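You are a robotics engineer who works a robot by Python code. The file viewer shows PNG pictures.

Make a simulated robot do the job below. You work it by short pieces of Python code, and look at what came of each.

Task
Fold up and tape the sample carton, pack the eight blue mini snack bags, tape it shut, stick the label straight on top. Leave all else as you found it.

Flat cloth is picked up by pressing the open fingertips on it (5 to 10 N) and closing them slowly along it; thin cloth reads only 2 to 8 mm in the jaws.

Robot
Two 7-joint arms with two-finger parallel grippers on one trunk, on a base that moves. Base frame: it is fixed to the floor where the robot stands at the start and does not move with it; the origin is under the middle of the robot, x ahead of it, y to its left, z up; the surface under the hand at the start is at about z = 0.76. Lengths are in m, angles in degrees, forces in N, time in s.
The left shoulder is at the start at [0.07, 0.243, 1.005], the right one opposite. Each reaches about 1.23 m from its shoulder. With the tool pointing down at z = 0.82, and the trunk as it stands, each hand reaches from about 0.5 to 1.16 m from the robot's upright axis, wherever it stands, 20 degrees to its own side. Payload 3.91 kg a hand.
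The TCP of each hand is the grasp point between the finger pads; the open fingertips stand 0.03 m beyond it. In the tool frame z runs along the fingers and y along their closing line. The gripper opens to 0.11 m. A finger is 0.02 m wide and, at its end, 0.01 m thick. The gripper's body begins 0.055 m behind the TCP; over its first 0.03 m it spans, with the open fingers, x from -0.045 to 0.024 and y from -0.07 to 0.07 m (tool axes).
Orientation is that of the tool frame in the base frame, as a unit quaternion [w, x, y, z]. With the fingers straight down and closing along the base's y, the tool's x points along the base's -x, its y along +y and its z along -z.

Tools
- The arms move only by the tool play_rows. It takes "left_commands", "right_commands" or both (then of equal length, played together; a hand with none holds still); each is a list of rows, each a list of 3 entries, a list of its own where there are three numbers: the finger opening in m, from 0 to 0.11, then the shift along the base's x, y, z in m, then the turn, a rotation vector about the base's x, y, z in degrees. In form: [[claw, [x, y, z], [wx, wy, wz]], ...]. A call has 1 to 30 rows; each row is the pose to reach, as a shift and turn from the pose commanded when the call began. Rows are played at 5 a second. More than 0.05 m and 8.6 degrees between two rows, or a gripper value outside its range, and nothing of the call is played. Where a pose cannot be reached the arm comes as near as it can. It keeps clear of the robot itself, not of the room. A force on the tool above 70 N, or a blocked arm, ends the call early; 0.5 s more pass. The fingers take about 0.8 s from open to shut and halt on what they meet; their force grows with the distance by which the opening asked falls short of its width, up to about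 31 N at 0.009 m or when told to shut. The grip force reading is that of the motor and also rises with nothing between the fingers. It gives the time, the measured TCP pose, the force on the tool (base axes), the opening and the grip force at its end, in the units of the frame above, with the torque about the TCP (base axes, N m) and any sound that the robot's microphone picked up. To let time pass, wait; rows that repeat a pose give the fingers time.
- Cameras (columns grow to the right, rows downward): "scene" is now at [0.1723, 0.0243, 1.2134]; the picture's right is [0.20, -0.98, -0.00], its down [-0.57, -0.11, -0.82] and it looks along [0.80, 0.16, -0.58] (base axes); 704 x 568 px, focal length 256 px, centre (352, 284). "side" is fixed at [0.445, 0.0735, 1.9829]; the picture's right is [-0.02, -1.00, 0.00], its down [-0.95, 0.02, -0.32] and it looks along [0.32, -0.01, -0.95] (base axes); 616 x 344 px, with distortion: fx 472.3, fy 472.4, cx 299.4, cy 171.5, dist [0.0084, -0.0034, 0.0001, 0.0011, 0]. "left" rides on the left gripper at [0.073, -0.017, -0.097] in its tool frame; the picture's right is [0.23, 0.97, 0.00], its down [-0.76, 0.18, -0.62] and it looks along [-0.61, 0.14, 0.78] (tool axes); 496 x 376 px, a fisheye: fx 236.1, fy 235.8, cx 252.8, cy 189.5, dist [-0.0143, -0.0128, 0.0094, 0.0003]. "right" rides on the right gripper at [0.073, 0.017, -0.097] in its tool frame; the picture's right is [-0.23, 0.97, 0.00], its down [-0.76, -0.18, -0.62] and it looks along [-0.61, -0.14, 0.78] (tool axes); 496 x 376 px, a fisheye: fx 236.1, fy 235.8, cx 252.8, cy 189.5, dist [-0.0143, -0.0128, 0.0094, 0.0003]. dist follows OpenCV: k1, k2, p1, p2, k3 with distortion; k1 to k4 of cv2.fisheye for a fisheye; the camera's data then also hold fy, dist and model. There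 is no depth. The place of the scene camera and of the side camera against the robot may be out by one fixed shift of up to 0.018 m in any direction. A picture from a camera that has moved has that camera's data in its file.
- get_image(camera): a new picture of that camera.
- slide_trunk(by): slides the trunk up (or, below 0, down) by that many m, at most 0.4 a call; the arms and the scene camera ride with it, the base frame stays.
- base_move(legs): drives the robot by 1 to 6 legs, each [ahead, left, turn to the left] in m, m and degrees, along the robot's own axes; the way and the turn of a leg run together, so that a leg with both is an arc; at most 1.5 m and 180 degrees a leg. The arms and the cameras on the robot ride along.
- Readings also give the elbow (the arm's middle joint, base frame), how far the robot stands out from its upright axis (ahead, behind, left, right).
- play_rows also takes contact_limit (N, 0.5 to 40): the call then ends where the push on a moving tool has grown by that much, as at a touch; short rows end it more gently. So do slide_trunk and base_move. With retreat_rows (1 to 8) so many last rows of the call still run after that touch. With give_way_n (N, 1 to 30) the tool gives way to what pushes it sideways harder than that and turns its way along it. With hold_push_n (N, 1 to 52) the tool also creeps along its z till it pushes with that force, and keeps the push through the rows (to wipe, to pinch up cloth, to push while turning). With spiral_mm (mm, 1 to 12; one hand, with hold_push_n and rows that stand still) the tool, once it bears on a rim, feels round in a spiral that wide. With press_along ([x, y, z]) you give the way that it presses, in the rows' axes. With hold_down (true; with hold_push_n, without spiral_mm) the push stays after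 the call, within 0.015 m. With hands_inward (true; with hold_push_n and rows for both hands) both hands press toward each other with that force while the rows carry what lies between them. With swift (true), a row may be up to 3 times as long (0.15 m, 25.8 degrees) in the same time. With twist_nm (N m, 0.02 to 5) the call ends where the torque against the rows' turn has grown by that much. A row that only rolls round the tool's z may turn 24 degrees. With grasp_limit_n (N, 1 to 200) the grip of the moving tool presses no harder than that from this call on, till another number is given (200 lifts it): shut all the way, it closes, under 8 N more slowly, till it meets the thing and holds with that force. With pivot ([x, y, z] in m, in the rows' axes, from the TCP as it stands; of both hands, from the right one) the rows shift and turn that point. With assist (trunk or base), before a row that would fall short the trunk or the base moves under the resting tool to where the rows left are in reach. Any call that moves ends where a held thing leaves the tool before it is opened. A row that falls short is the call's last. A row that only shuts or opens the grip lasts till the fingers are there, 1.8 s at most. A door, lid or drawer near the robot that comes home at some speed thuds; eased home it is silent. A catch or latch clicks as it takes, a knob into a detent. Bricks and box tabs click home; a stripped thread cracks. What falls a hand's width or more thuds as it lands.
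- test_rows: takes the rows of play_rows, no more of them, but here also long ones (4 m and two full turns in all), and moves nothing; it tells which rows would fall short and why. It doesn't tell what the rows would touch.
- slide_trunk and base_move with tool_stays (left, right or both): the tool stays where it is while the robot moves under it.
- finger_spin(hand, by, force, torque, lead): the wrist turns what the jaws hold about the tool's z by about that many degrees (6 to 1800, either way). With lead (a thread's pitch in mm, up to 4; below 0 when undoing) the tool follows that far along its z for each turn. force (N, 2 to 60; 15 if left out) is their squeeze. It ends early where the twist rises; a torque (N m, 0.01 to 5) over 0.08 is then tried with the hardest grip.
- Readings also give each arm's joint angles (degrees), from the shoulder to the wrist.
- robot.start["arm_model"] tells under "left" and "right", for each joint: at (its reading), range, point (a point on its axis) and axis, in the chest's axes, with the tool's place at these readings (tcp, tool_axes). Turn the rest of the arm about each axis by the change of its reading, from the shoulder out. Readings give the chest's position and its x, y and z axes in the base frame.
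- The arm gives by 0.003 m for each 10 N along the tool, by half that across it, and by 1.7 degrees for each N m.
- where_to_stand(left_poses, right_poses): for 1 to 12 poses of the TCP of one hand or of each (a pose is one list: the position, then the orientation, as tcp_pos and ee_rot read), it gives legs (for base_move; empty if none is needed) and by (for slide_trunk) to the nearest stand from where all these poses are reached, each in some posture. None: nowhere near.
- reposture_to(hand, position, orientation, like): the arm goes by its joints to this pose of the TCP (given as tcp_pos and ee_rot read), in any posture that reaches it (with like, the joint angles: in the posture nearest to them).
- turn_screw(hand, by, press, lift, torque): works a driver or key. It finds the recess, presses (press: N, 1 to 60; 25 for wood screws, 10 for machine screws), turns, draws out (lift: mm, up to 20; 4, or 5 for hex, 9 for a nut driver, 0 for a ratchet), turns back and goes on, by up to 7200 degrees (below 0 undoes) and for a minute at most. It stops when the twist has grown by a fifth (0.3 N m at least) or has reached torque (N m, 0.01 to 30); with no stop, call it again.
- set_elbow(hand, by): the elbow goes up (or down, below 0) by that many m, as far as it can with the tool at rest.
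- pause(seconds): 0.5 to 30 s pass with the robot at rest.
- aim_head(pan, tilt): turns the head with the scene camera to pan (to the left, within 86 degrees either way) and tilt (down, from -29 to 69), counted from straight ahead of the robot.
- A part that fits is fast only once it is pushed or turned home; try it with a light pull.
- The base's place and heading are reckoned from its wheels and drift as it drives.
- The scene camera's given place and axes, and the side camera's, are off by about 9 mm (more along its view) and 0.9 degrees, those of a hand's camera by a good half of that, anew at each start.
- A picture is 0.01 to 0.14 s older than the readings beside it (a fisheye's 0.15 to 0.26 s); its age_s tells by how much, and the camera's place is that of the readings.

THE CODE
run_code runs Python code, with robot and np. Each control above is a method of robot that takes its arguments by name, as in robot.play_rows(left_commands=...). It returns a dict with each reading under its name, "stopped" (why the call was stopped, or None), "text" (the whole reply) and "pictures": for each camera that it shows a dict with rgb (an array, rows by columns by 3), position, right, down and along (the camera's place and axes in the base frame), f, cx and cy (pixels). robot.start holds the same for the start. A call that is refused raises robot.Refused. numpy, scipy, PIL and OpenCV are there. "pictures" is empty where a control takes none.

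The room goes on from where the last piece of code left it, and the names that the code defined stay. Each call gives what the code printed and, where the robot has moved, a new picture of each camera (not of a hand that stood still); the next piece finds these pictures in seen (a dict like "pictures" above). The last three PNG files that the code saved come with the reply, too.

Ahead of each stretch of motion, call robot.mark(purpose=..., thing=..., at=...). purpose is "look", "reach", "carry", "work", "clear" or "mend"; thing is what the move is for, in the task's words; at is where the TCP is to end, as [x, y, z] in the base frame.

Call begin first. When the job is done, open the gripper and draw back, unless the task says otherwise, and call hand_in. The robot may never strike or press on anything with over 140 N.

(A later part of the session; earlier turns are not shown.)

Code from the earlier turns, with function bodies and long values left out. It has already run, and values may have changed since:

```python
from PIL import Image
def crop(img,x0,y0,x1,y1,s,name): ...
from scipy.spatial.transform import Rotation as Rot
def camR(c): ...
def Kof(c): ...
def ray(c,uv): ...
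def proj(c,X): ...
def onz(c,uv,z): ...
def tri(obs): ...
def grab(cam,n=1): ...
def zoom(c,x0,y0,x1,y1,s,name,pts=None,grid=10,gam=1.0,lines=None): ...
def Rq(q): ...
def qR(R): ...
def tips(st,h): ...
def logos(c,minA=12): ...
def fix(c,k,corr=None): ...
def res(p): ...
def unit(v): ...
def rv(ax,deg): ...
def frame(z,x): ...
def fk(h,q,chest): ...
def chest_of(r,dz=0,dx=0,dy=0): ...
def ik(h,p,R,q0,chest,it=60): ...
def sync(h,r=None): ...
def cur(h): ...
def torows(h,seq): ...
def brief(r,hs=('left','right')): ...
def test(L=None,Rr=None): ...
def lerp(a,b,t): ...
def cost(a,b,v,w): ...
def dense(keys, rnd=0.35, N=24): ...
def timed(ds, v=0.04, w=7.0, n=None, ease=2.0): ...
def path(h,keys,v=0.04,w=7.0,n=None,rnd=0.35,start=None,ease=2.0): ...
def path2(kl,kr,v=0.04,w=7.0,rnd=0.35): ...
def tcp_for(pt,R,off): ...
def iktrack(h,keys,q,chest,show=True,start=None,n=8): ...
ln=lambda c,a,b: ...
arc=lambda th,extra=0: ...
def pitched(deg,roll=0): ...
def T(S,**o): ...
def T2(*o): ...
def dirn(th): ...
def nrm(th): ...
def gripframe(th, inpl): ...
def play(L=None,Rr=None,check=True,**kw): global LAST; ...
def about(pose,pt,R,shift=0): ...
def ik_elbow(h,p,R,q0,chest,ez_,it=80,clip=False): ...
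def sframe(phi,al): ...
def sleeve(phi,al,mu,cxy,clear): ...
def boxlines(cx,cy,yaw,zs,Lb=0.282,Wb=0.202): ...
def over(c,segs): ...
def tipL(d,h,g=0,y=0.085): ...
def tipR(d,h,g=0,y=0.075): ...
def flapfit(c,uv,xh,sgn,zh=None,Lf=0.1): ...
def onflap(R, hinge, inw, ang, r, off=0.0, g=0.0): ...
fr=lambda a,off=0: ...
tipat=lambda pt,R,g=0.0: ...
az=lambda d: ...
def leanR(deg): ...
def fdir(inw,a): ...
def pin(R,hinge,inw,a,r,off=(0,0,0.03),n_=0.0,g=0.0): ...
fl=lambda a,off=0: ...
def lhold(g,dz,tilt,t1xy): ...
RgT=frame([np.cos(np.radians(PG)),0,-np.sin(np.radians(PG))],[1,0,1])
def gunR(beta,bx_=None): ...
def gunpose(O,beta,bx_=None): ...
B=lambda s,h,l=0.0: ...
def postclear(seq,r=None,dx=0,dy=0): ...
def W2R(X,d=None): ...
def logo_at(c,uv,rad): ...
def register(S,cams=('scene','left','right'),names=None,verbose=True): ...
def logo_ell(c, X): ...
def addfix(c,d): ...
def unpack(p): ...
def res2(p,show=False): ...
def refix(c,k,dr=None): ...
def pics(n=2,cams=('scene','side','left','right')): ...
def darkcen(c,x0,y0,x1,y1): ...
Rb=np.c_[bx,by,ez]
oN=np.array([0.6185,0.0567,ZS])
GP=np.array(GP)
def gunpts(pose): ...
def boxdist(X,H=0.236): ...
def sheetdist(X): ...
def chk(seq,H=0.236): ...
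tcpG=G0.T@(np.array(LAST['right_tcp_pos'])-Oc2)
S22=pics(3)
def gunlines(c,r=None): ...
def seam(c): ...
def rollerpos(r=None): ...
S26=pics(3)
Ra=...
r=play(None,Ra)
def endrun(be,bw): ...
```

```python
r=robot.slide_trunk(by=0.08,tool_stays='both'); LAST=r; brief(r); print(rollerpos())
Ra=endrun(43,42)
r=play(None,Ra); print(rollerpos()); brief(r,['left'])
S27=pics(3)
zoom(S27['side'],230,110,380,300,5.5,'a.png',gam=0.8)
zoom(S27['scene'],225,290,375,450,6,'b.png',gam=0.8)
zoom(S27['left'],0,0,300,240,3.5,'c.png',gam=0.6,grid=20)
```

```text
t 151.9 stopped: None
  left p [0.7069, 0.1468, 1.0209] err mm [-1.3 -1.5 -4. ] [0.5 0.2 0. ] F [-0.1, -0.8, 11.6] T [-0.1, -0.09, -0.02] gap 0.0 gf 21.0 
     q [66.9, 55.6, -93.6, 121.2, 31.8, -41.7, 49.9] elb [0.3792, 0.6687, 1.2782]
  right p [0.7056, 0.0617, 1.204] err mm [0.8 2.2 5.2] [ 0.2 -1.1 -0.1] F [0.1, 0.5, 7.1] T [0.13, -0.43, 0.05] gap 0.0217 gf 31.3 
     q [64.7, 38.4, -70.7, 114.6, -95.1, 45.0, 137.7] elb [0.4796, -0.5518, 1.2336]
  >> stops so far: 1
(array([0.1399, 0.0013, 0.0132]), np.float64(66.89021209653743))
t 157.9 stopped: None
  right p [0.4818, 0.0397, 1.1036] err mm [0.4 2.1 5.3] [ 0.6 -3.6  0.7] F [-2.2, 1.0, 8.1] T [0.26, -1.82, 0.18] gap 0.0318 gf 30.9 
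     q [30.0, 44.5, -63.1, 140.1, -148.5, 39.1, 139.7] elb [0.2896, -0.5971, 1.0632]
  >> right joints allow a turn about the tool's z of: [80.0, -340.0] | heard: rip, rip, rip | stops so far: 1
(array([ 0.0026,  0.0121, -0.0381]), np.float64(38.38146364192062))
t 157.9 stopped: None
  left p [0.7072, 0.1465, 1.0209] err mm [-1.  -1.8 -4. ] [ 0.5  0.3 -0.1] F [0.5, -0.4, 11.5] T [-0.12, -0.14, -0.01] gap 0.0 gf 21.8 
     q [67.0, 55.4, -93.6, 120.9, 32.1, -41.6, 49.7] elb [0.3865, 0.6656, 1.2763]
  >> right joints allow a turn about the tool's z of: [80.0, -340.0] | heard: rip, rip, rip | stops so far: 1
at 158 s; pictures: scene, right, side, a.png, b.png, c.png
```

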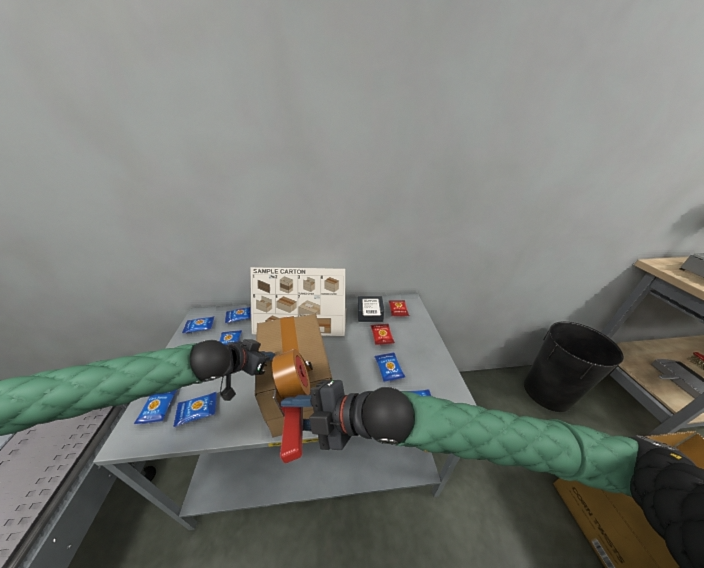

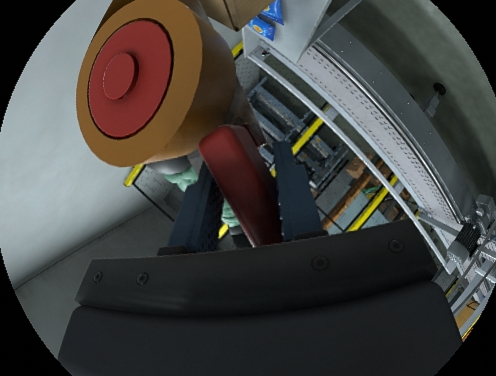

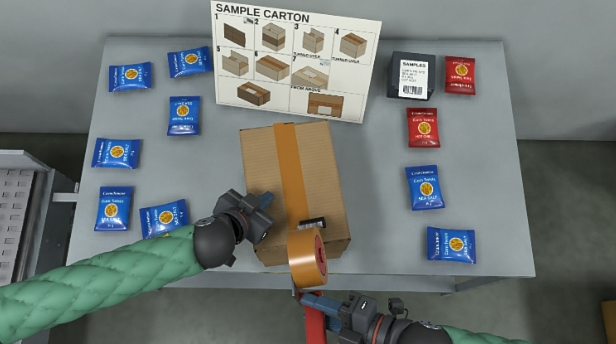

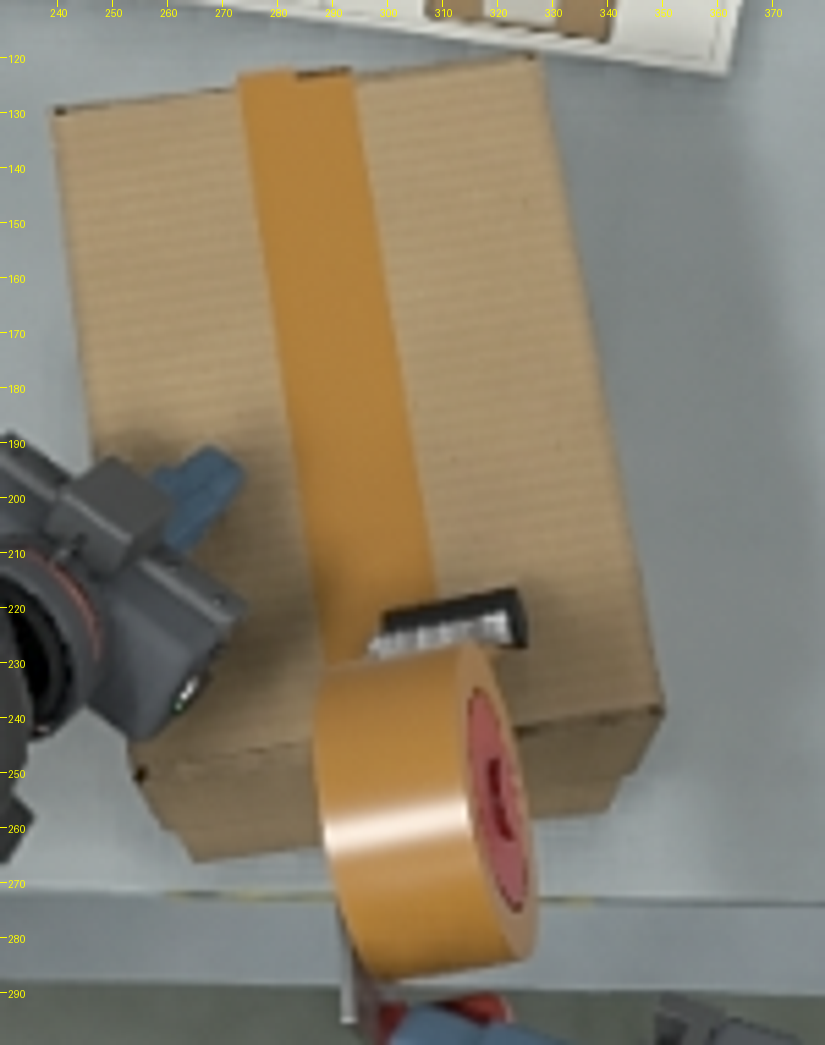

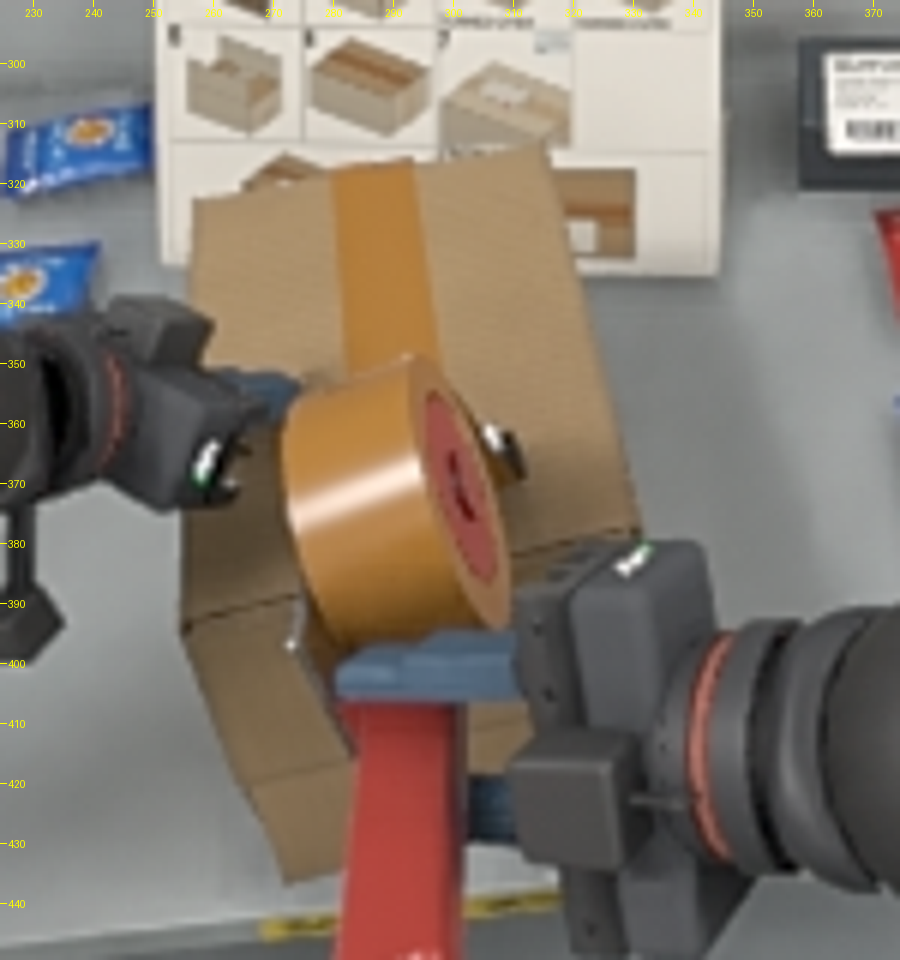

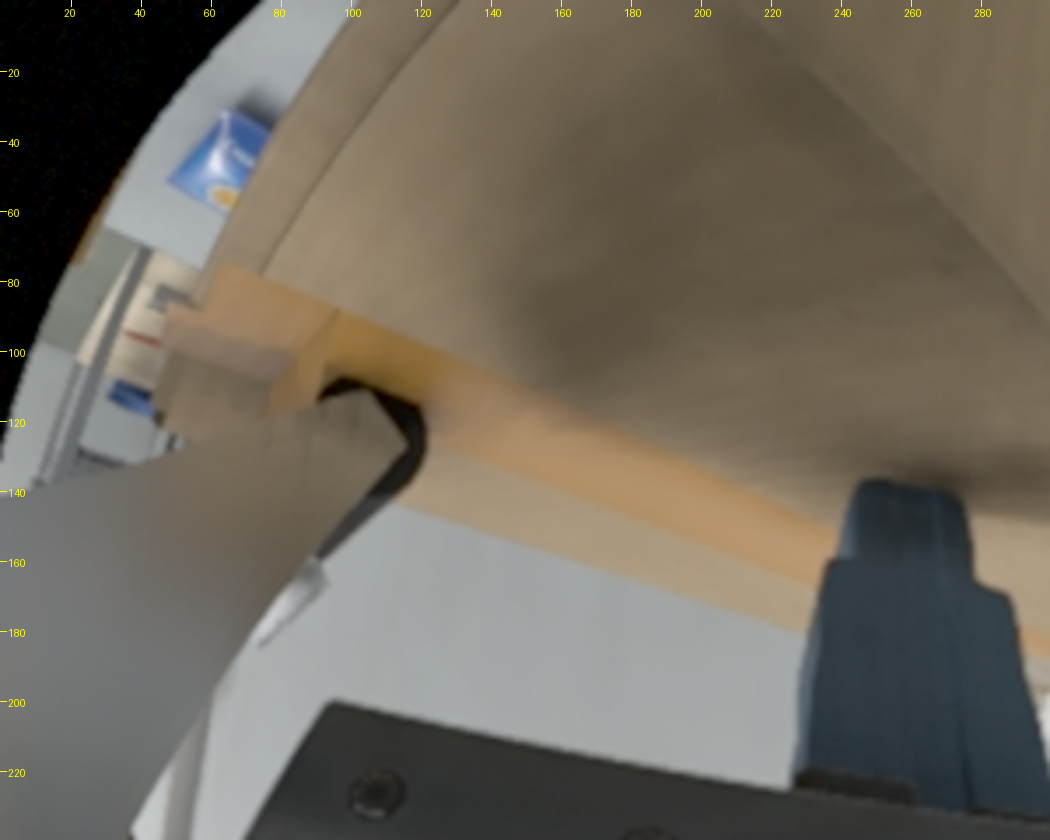

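```python
Ra=path('right',[gunpose(B(-0.0075,0.022,0.008),44)],v=0.012)
robot.mark(purpose='mend',thing='tape gun, twisted in the jaws',at=[float(x) for x in Ra[-1][0]])
r=play(None,Ra); print(rollerpos())
S28=pics(3)
zoom(S28['side'],230,180,380,330,6,'a.png',gam=0.8,lines=gunlines(S28['side']))
zoom(S28['right'],0,0,496,300,2.4,'b.png',gam=0.7,grid=20,lines=gunlines(S28['right']))
zoom(S28['left'],0,0,300,300,3.2,'c.png',gam=0.6,grid=20,lines=gunlines(S28['left']))
```

```text
t 160.8 stopped: None
  right p [0.4877, 0.0413, 1.1756] err mm [ 0.8  3.  -1.1] [-0.2  0.4  0.1] F [-0.2, 1.0, -4.1] T [-0.03, 0.26, -0.01] gap 0.0221 gf 31.3 
     q [38.1, 42.7, -60.3, 143.8, -139.4, 49.1, 146.8] elb [0.3463, -0.5863, 1.0913]
  >> right joints allow a turn about the tool's z of: [70.0, -360.0] | stops so far: 1
(array([-0.0074,  0.0105,  0.02  ]), np.float64(44.37802894339717))
at 161 s; pictures: scene, right, side, a.png, b.png, c.png
```

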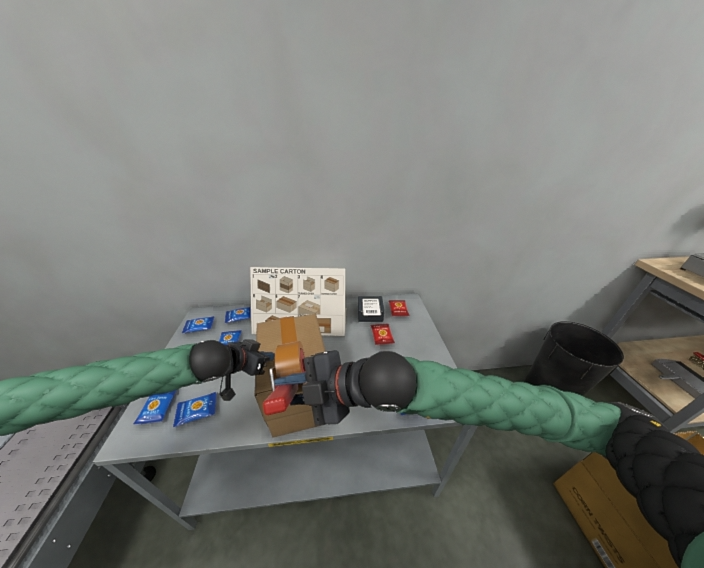

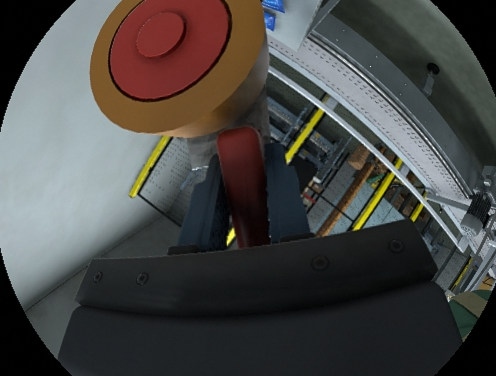

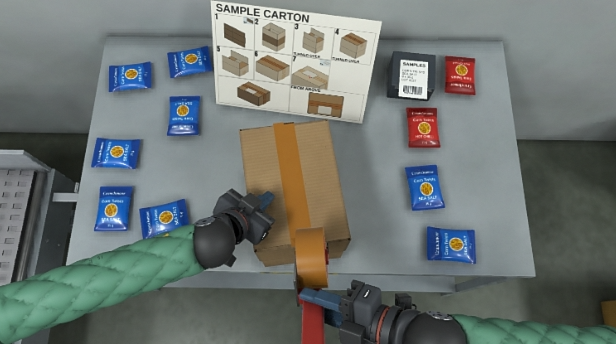

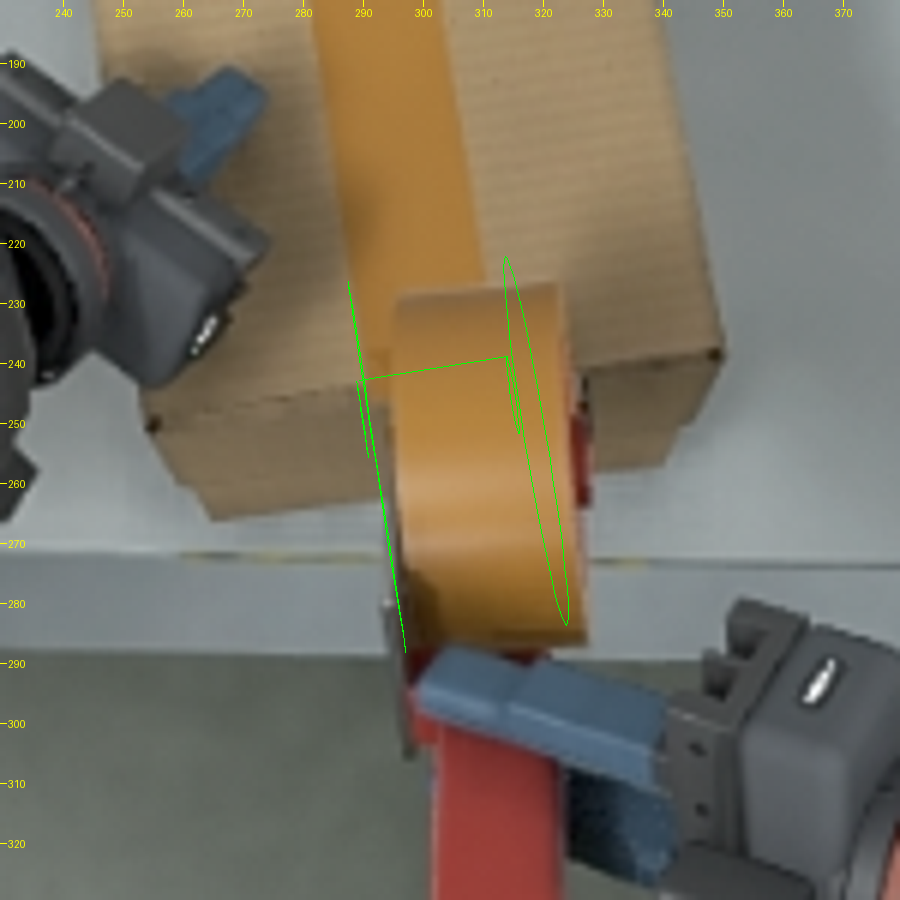

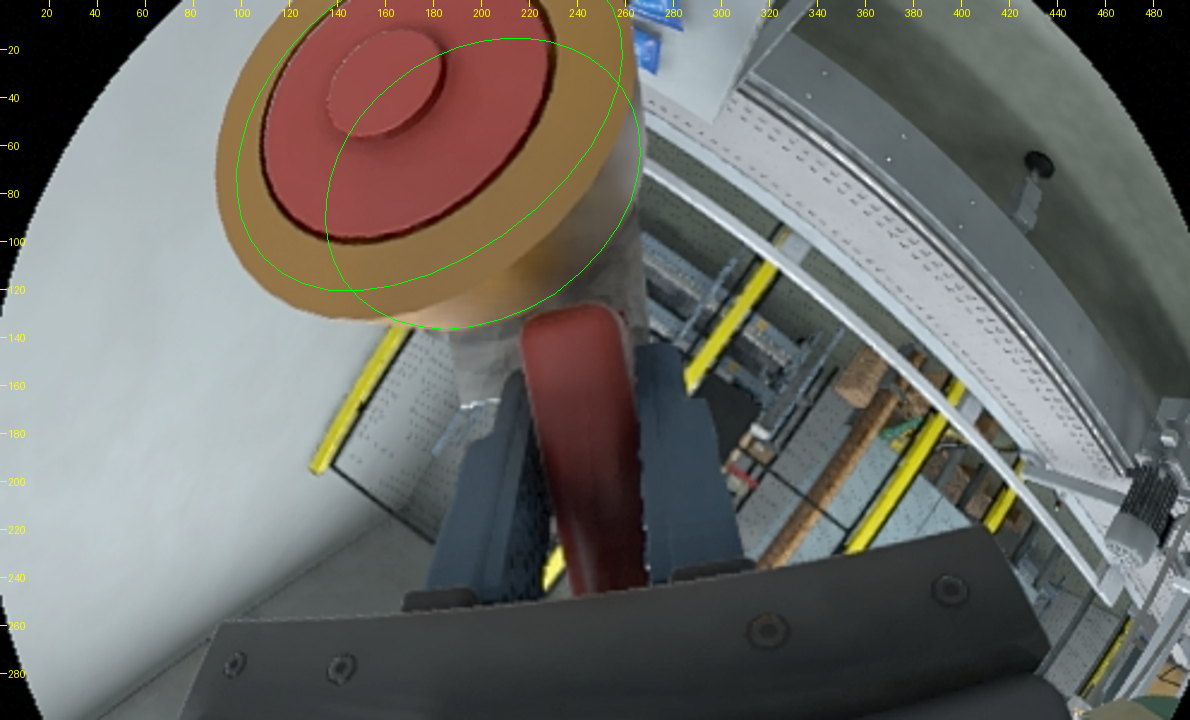

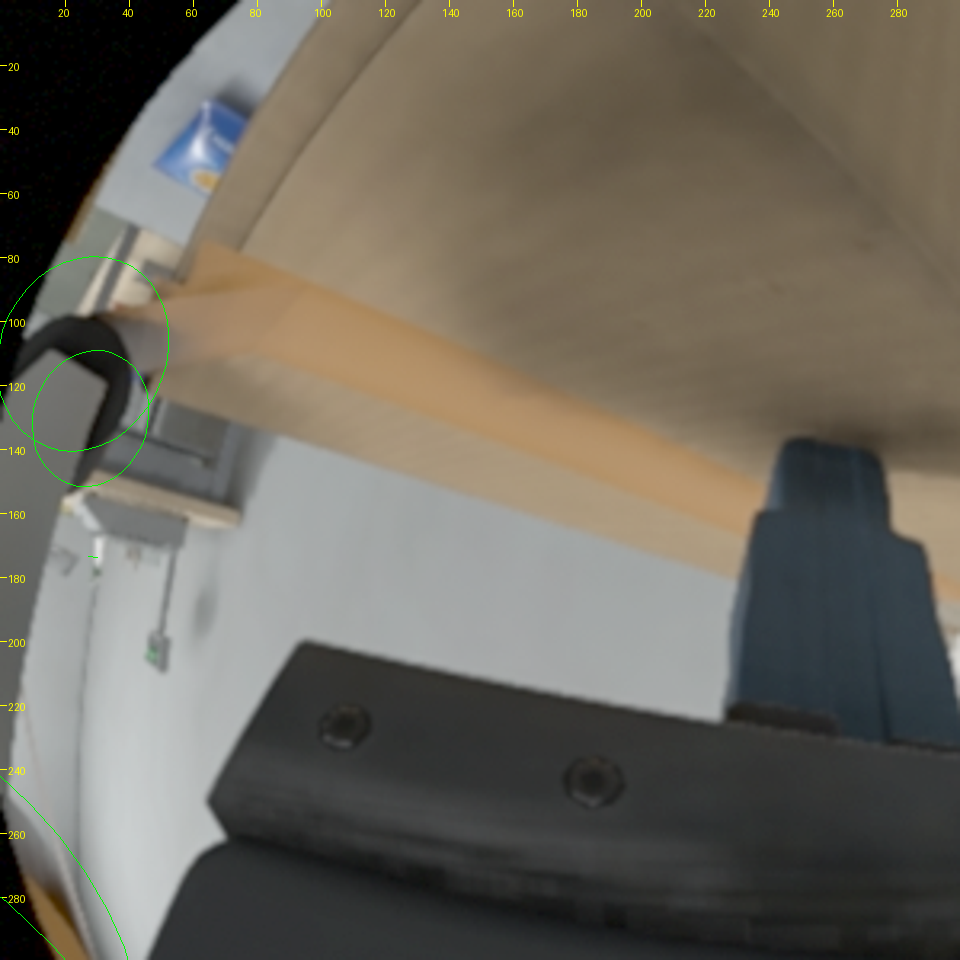

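```python
import inspect
S=pics(3); S29=S
for k in ['scene','side','right','left']:
    Image.fromarray(S[k]['rgb']).save(f'/tmp/{k}.png')
zoom(S['scene'],200,150,520,430,3.5,'a.png',lines=gunlines(S['scene']),grid=20)
zoom(S['side'],200,120,420,344,4.5,'b.png',lines=gunlines(S['side']),grid=20)
zoom(S['right'],0,0,496,376,2.2,'c.png',lines=gunlines(S['right']),grid=20)
print(rollerpos(), GP.shape)
```

```text
(array([-0.0074,  0.0105,  0.02  ]), np.float64(44.37802894339717)) (80, 3)
at 161 s; pictures: a.png, b.png, c.png
```

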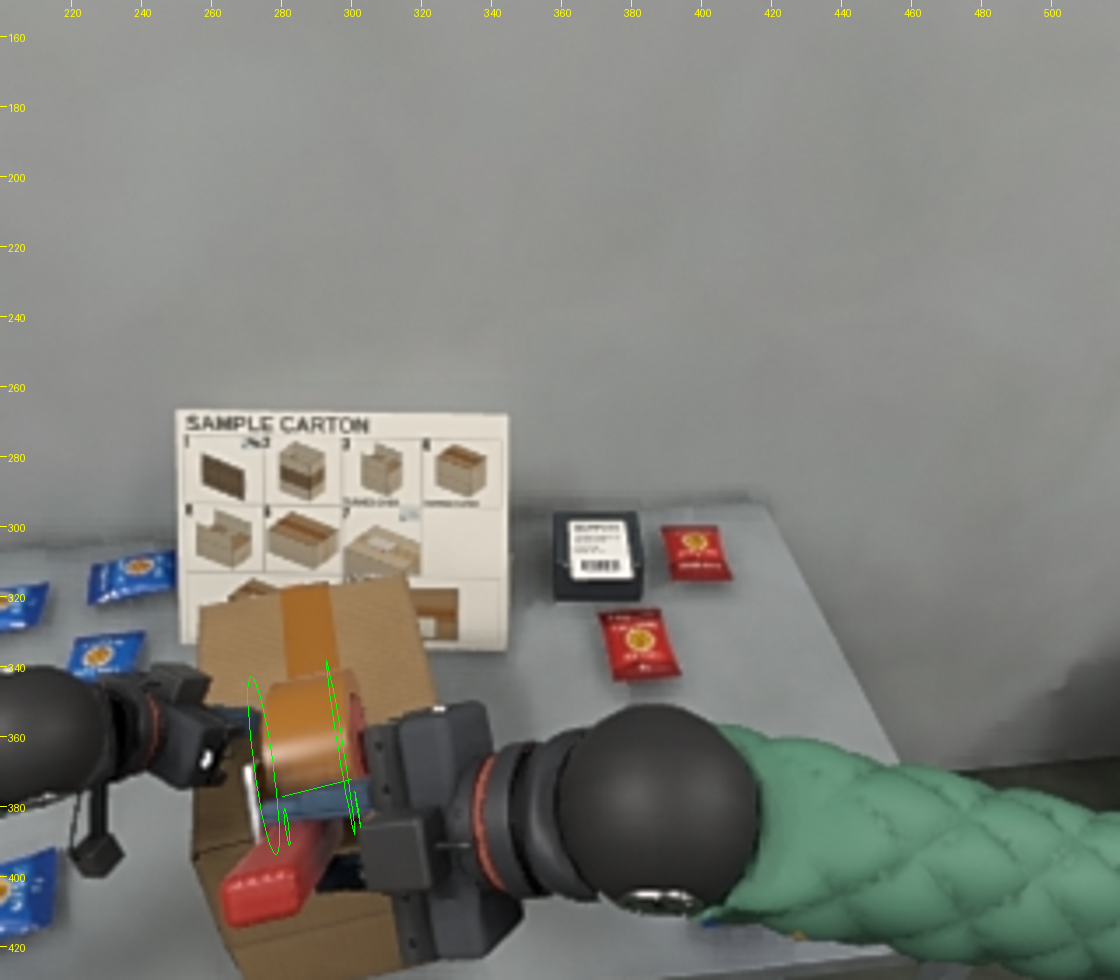

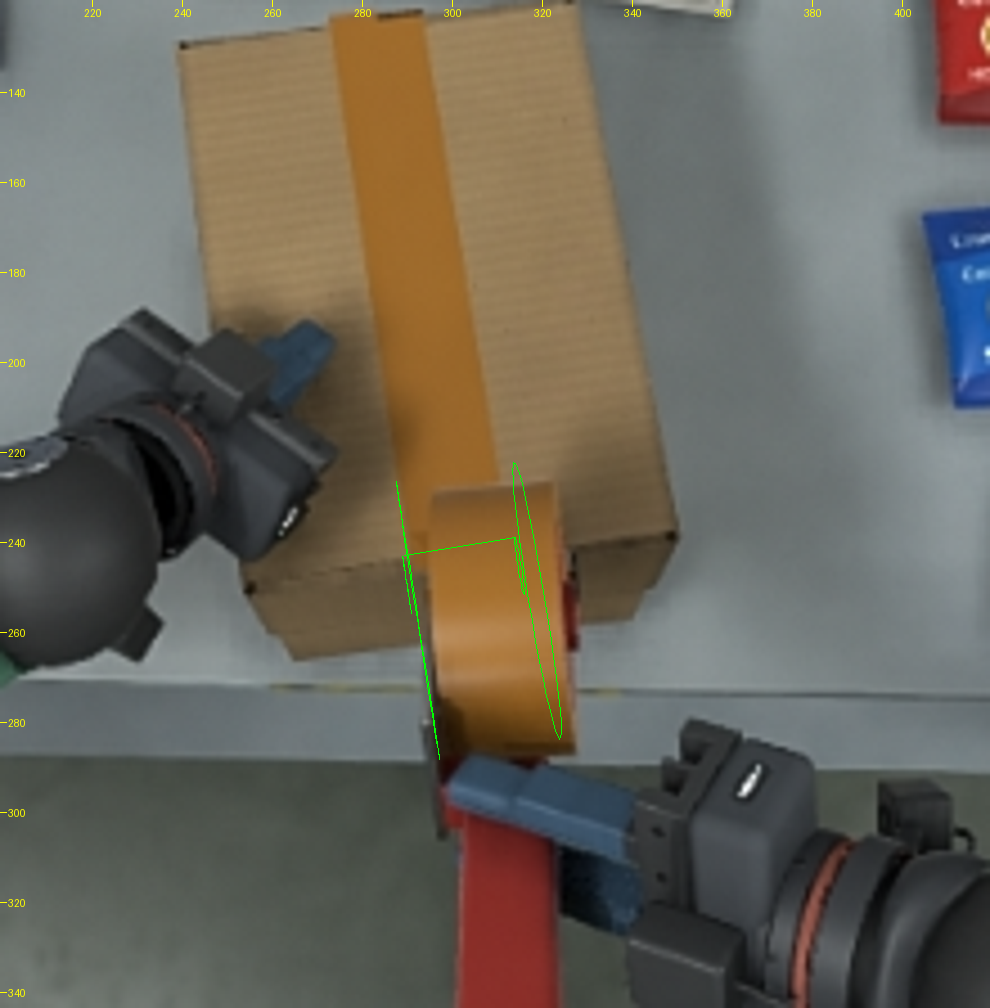

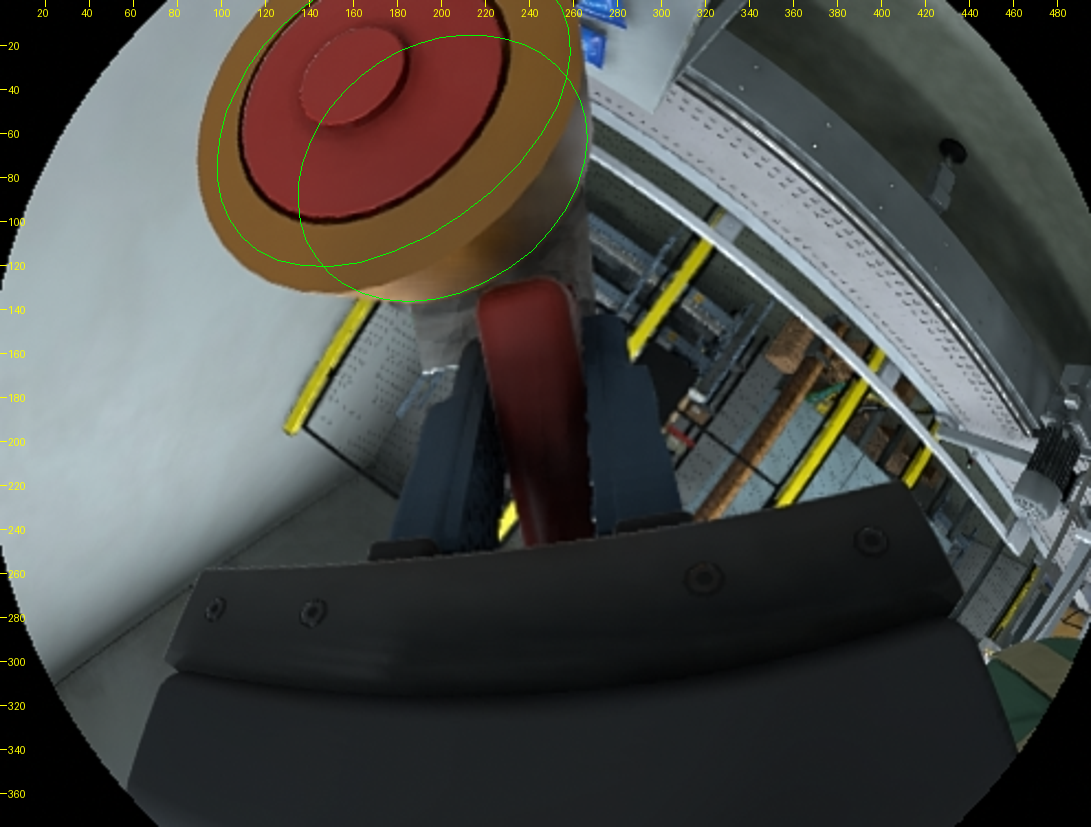

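```python
for nm in ['S19','S20','S21','S22','S23','S24','S25','S26','S27','S28']:
    if nm in globals(): print(nm,list(globals()[nm].keys()), np.round(globals()[nm]['right']['position'],3) if 'right' in globals()[nm] else None)
zoom(S22['right'],70,0,330,260,4,'a.png',grid=20,gam=0.7)
zoom(S29['right'],70,0,330,260,4,'b.png',grid=20,gam=0.7)
zoom(S29['left'],0,0,496,376,2.2,'c.png',grid=20,lines=gunlines(S29['left']))
print(GP.round(3).tolist())
```

```text
S19 ['scene', 'side', 'left', 'right'] [ 0.824 -0.47   0.994]
S20 ['scene', 'side', 'left', 'right'] [ 0.823 -0.47   0.994]
S21 ['right', 'side'] [ 0.839 -0.46   0.916]
S22 ['scene', 'side', 'left', 'right'] [ 0.995 -0.019  1.142]
S23 ['scene', 'side', 'left', 'right'] [ 0.971 -0.023  1.178]
S24 ['scene', 'side', 'left', 'right'] [ 0.867 -0.035  1.209]
S25 ['scene', 'side', 'left', 'right'] [ 0.706 -0.062  1.196]
S26 ['scene', 'side', 'left', 'right'] [ 0.705 -0.06   1.197]
S27 ['scene', 'side', 'left', 'right'] [ 0.488 -0.081  1.089]
S28 ['scene', 'side', 'left', 'right'] [ 0.49  -0.081  1.165]
[[-0.05, 0.06, -0.029], [-0.056, 0.086, -0.029], [-0.074, 0.106, -0.029], [-0.099, 0.116, -0.029], [-0.126, 0.113, -0.029], [-0.148, 0.097, -0.029], [-0.16, 0.074, -0.029], [-0.16, 0.047, -0.029], [-0.148, 0.023, -0.029], [-0.126, 0.008, -0.029], [-0.099, 0.005, -0.029], [-0.074, 0.014, -0.029], [-0.056, 0.034, -0.029], [-0.05, 0.06, -0.029], [0.013, 0.0, -0.029], [0.004, 0.012, -0.029], [-0.011, 0.007, -0.029], [-0.01, -0.009, -0.029], [0.006, -0.012, -0.029], [-0.011, 0.024, -0.029], [-0.05, 0.06, 0.029], [-0.056, 0.086, 0.029], [-0.074, 0.106, 0.029], [-0.099, 0.116, 0.029], [-0.126, 0.113, 0.029], [-0.148, 0.097, 0.029], [-0.16, 0.074, 0.029], [-0.16, 0.047, 0.029], [-0.148, 0.023, 0.029], [-0.126, 0.008, 0.029], [-0.099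, 0.005, 0.029], [-0.074, 0.014, 0.029], [-0.056, 0.034, 0.029], [-0.05, 0.06, 0.029], [0.013, 0.0, 0.029], [0.004, 0.012, 0.029], [-0.011, 0.007, 0.029], [-0.01, -0.009, 0.029], [0.006, -0.012, 0.029], [-0.011, 0.024, 0.029], [-0.295, 0.02, -0.017], [-0.295, 0.02, 0.017], [-0.295, 0.044, -0.017], [-0.295, 0.044, 0.017], [-0.269, 0.02, -0.017], [-0.269, 0.02, 0.017], [-0.269, 0.044, -0.017], [-0.269, 0.044, 0.017], [-0.243, 0.02, -0.017], [-0.243, 0.02, 0.017], [-0.243, 0.044, -0.017], [-0.243, 0.044, 0.017], [-0.217, 0.02, -0.017], [-0.217, 0.02, 0.017], [-0.217, 0.044, -0.017], [-0.217, 0.044, 0.017], [-0.191, 0.02, -0.017], [-0.191, 0.02, 0.017], [-0.191, 0.044, -0.017], [-0.191, 0.044, 0.017], [-0.165, 0.02, -0.017], [-0.165, 0.02, 0.017], [-0.165, 0.044, -0.017], [-0.165, 0.044, 0.017], [-0.19, -0.005, -0.029], [-0.19, 0.03, -0.029], [-0.163, -0.005, -0.029], [-0.163, 0.03, -0.029], [-0.136, -0.005, -0.029], [-0.136, 0.03, -0.029], [-0.109, -0.005, -0.029], [-0.109, 0.03, -0.029], [-0.081, -0.005, -0.029], [-0.081, 0.03, -0.029], [-0.054, -0.005, -0.029], [-0.054, 0.03, -0.029], [-0.027, -0.005, -0.029], [-0.027, 0.03, -0.029], [0.0, -0.005, -0.029], [0.0, 0.03, -0.029]]
at 161 s; pictures: a.png, b.png, c.png
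```

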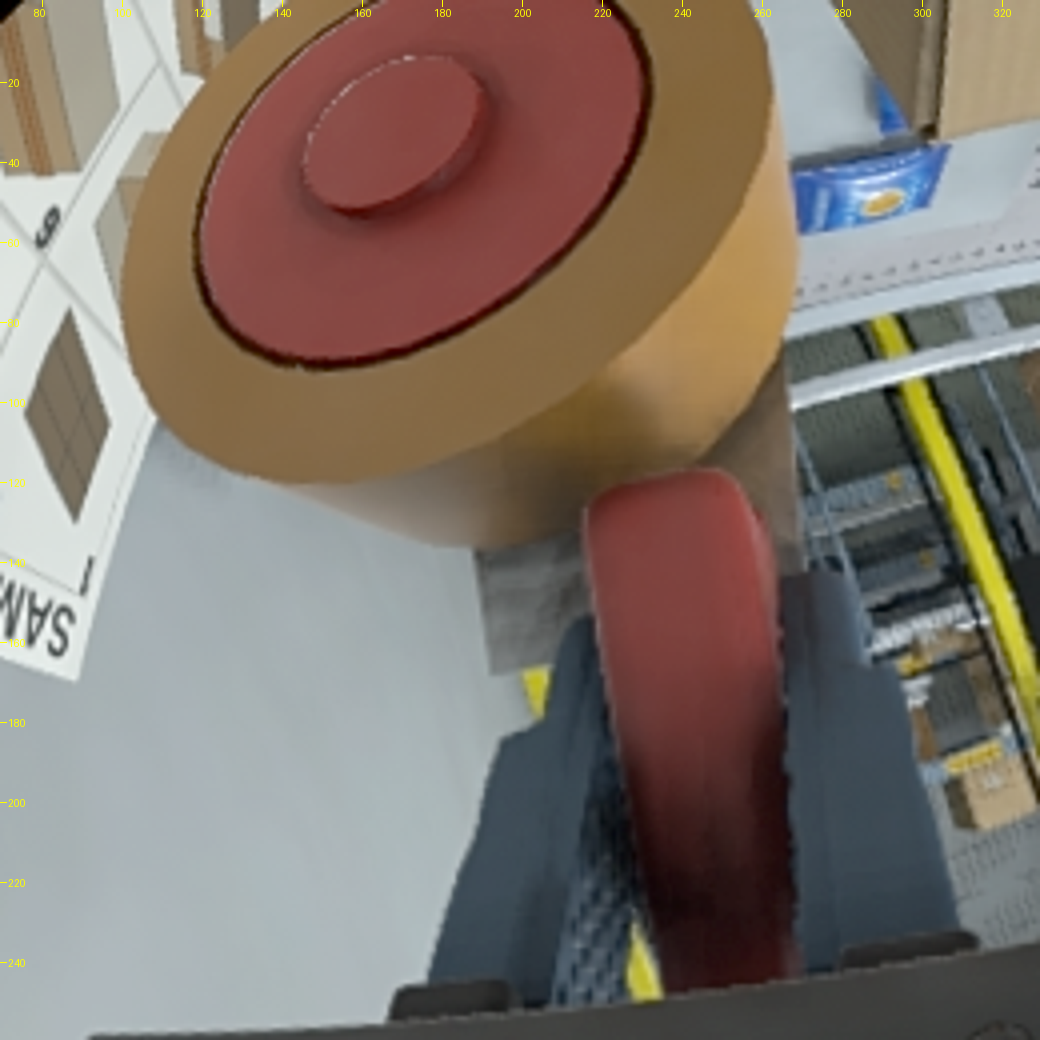

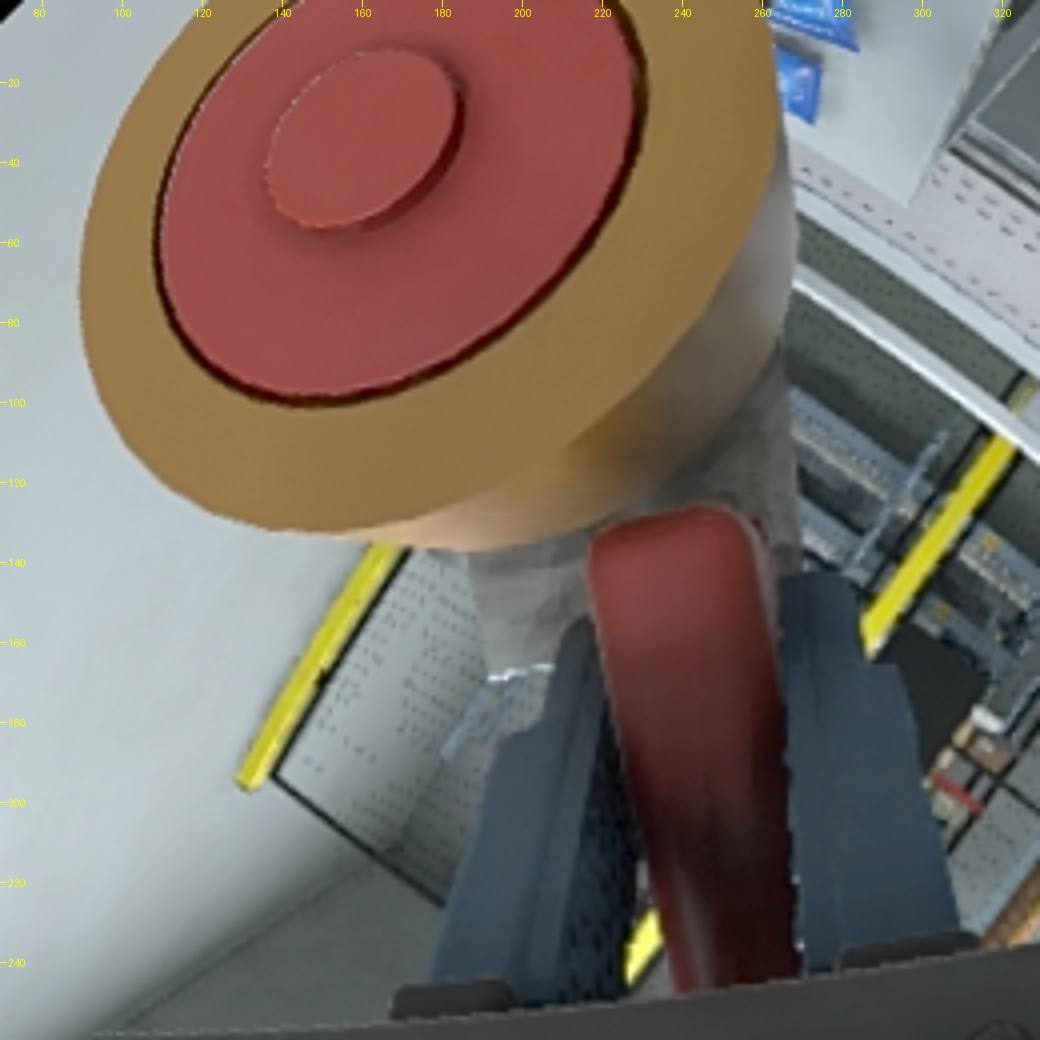

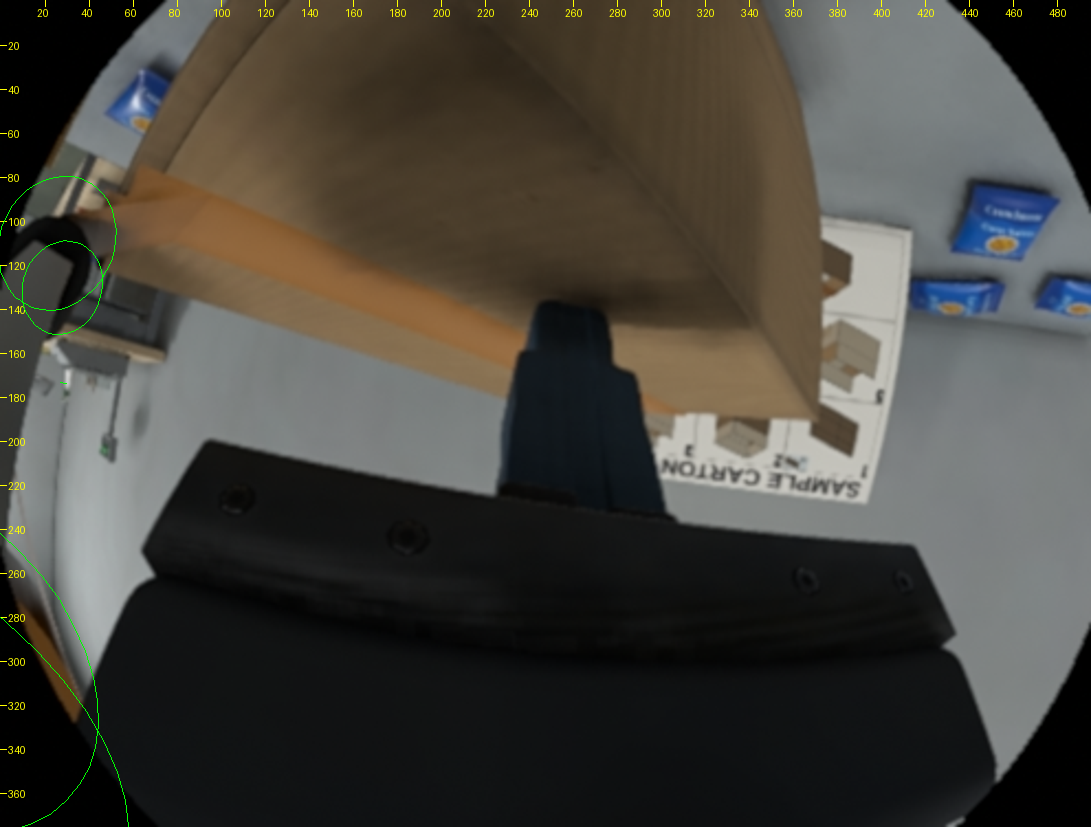

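```python
from scipy.optimize import least_squares
cv=lambda P:np.array(P,float)/4+[70-.5,-.5]
A22=dict(o=cv([(278,0),(190,107),(145,190),(122,290),(130,360),(158,420),(220,468),(300,484),(400,475),(500,438),(600,372),(680,290),(740,200),(772,100),(765,20)]),
 i=cv([(380,0),(300,50),(240,125),(205,200),(197,260),(215,325),(260,358),(330,367),(420,352),(500,308),(580,238),(630,165),(648,90),(635,20)]),
 f=cv([(440,545),(490,548),(700,458),(760,385),(790,310)]),
 c=cv([(305,165),(320,115),(360,75),(415,57),(465,65),(487,100),(470,150),(420,190),(360,208),(320,197)]))
A29=dict(o=cv([(185,0),(130,85),(95,175),(80,280),(90,370),(125,445),(190,505),(270,528),(360,530),(450,508),(550,455),(640,375),(720,265),(765,170),(778,100),(772,20)]),
 i=cv([(270,0),(210,75),(172,160),(157,250),(172,330),(220,385),(310,404),(400,388),(490,340),(570,265),(625,180),(644,90),(625,10)]),
 f=cv([(470,550),(530,545),(595,522),(690,455),(760,375),(790,300)]),
 c=cv([(265,175),(280,115),(330,65),(390,48),(440,62),(458,105),(440,160),(390,208),(330,227),(285,213)]))
pT=np.array(LAST['right_tcp_pos']);RT=Rq(LAST['right_ee_rot']); cR=S29['right']
def circres(c,w,uv,cen,rad):
    t=np.linspace(0,2*np.pi,721); X=np.c_[cen[0]+rad*np.cos(t),cen[1]+rad*np.sin(t),np.full_like(t,cen[2])]
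    P=proj(c,w(X)); out=[]
    for q in uv:
        k=np.argmin(np.linalg.norm(P[:-1]-q,axis=1)); d=unit(np.r_[P[k+1]-P[k],0])[:2]; out.append((q-P[k])@np.array([-d[1],d[0]]))
    return np.array(out)
def mk(x):
    Rg=RgT@Rot.from_rotvec(np.radians(x[:3])).as_matrix()   # tool axes in gun frame
    return Rg,tcpG+np.array(x[3:6])/1000
def res1(A,x,g):
    Rg,tg=mk(x); G=RT@Rg.T; O=pT-G@tg; w=lambda X:O+np.array(X)@G.T; H=[-0.1057,0.0602]
    return np.r_[circres(cR,w,A['o'],H+[0.024],g[0]),circres(cR,w,A['i'],H+[0.024],g[1]),circres(cR,w,A['f'],H+[-0.024],g[0]),circres(cR,w,A['c'],H+[g[3]],g[2])]
def res(z):
    return np.r_[res1(A22,z[:6],z[12:]/1000),res1(A29,z[6:12],z[12:]/1000),z[:6]*[.3,.3,.3,.3,.3,.3],(z[6:12]-z[:6])*[.5,.02,.5,.05,.5,.05]]
f=least_squares(res,np.r_[np.zeros(12),55,38,15,29]); print(f.x.round(2),np.std(f.fun))
x22,x29=f.x[:6],f.x[6:12]
for x in(x22,x29):
    Rg,tg=mk(x); G=RT@Rg.T; O=pT-G@tg; print((O-oN)@Rb, tg, np.round(Rb.T@G,3).tolist())
```

```text
[ 1.31 -0.22 -0.16  0.62  0.69 -0.59  1.36 -8.59 -0.28  5.82  0.78  1.01 55.41 38.54 14.77 26.89] 0.7381651217710753
[-0.011   0.0087  0.0179] [-0.2012  0.0292  0.0075] [[0.704, 0.711, 0.01], [-0.005, 0.019, -1.0], [-0.711, 0.703, 0.017]]
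[-0.0155 -0.0183  0.0221] [-0.196   0.0293  0.0091] [[0.695, 0.713, -0.093], [-0.151, 0.017, -0.988], [-0.703, 0.701, 0.119]]
at 161 s; pictures: none, as the robot has not moved
```

```python
RgT0,tcpG0=RgT.copy(),tcpG.copy()
RgT,tcpG=mk(x29)
zoom(S['scene'],230,300,400,430,6,'a.png',lines=gunlines(S['scene']),grid=20)
zoom(S['side'],240,200,380,344,7,'b.png',lines=gunlines(S['side']),grid=20)
zoom(S['left'],0,50,130,200,7,'c.png',lines=gunlines(S['left']),grid=20,gam=0.6)
print(rollerpos())
```

```text
(array([-0.0155, -0.0183,  0.0221]), np.float64(45.330191285350445))
at 161 s; pictures: a.png, b.png, c.png
```

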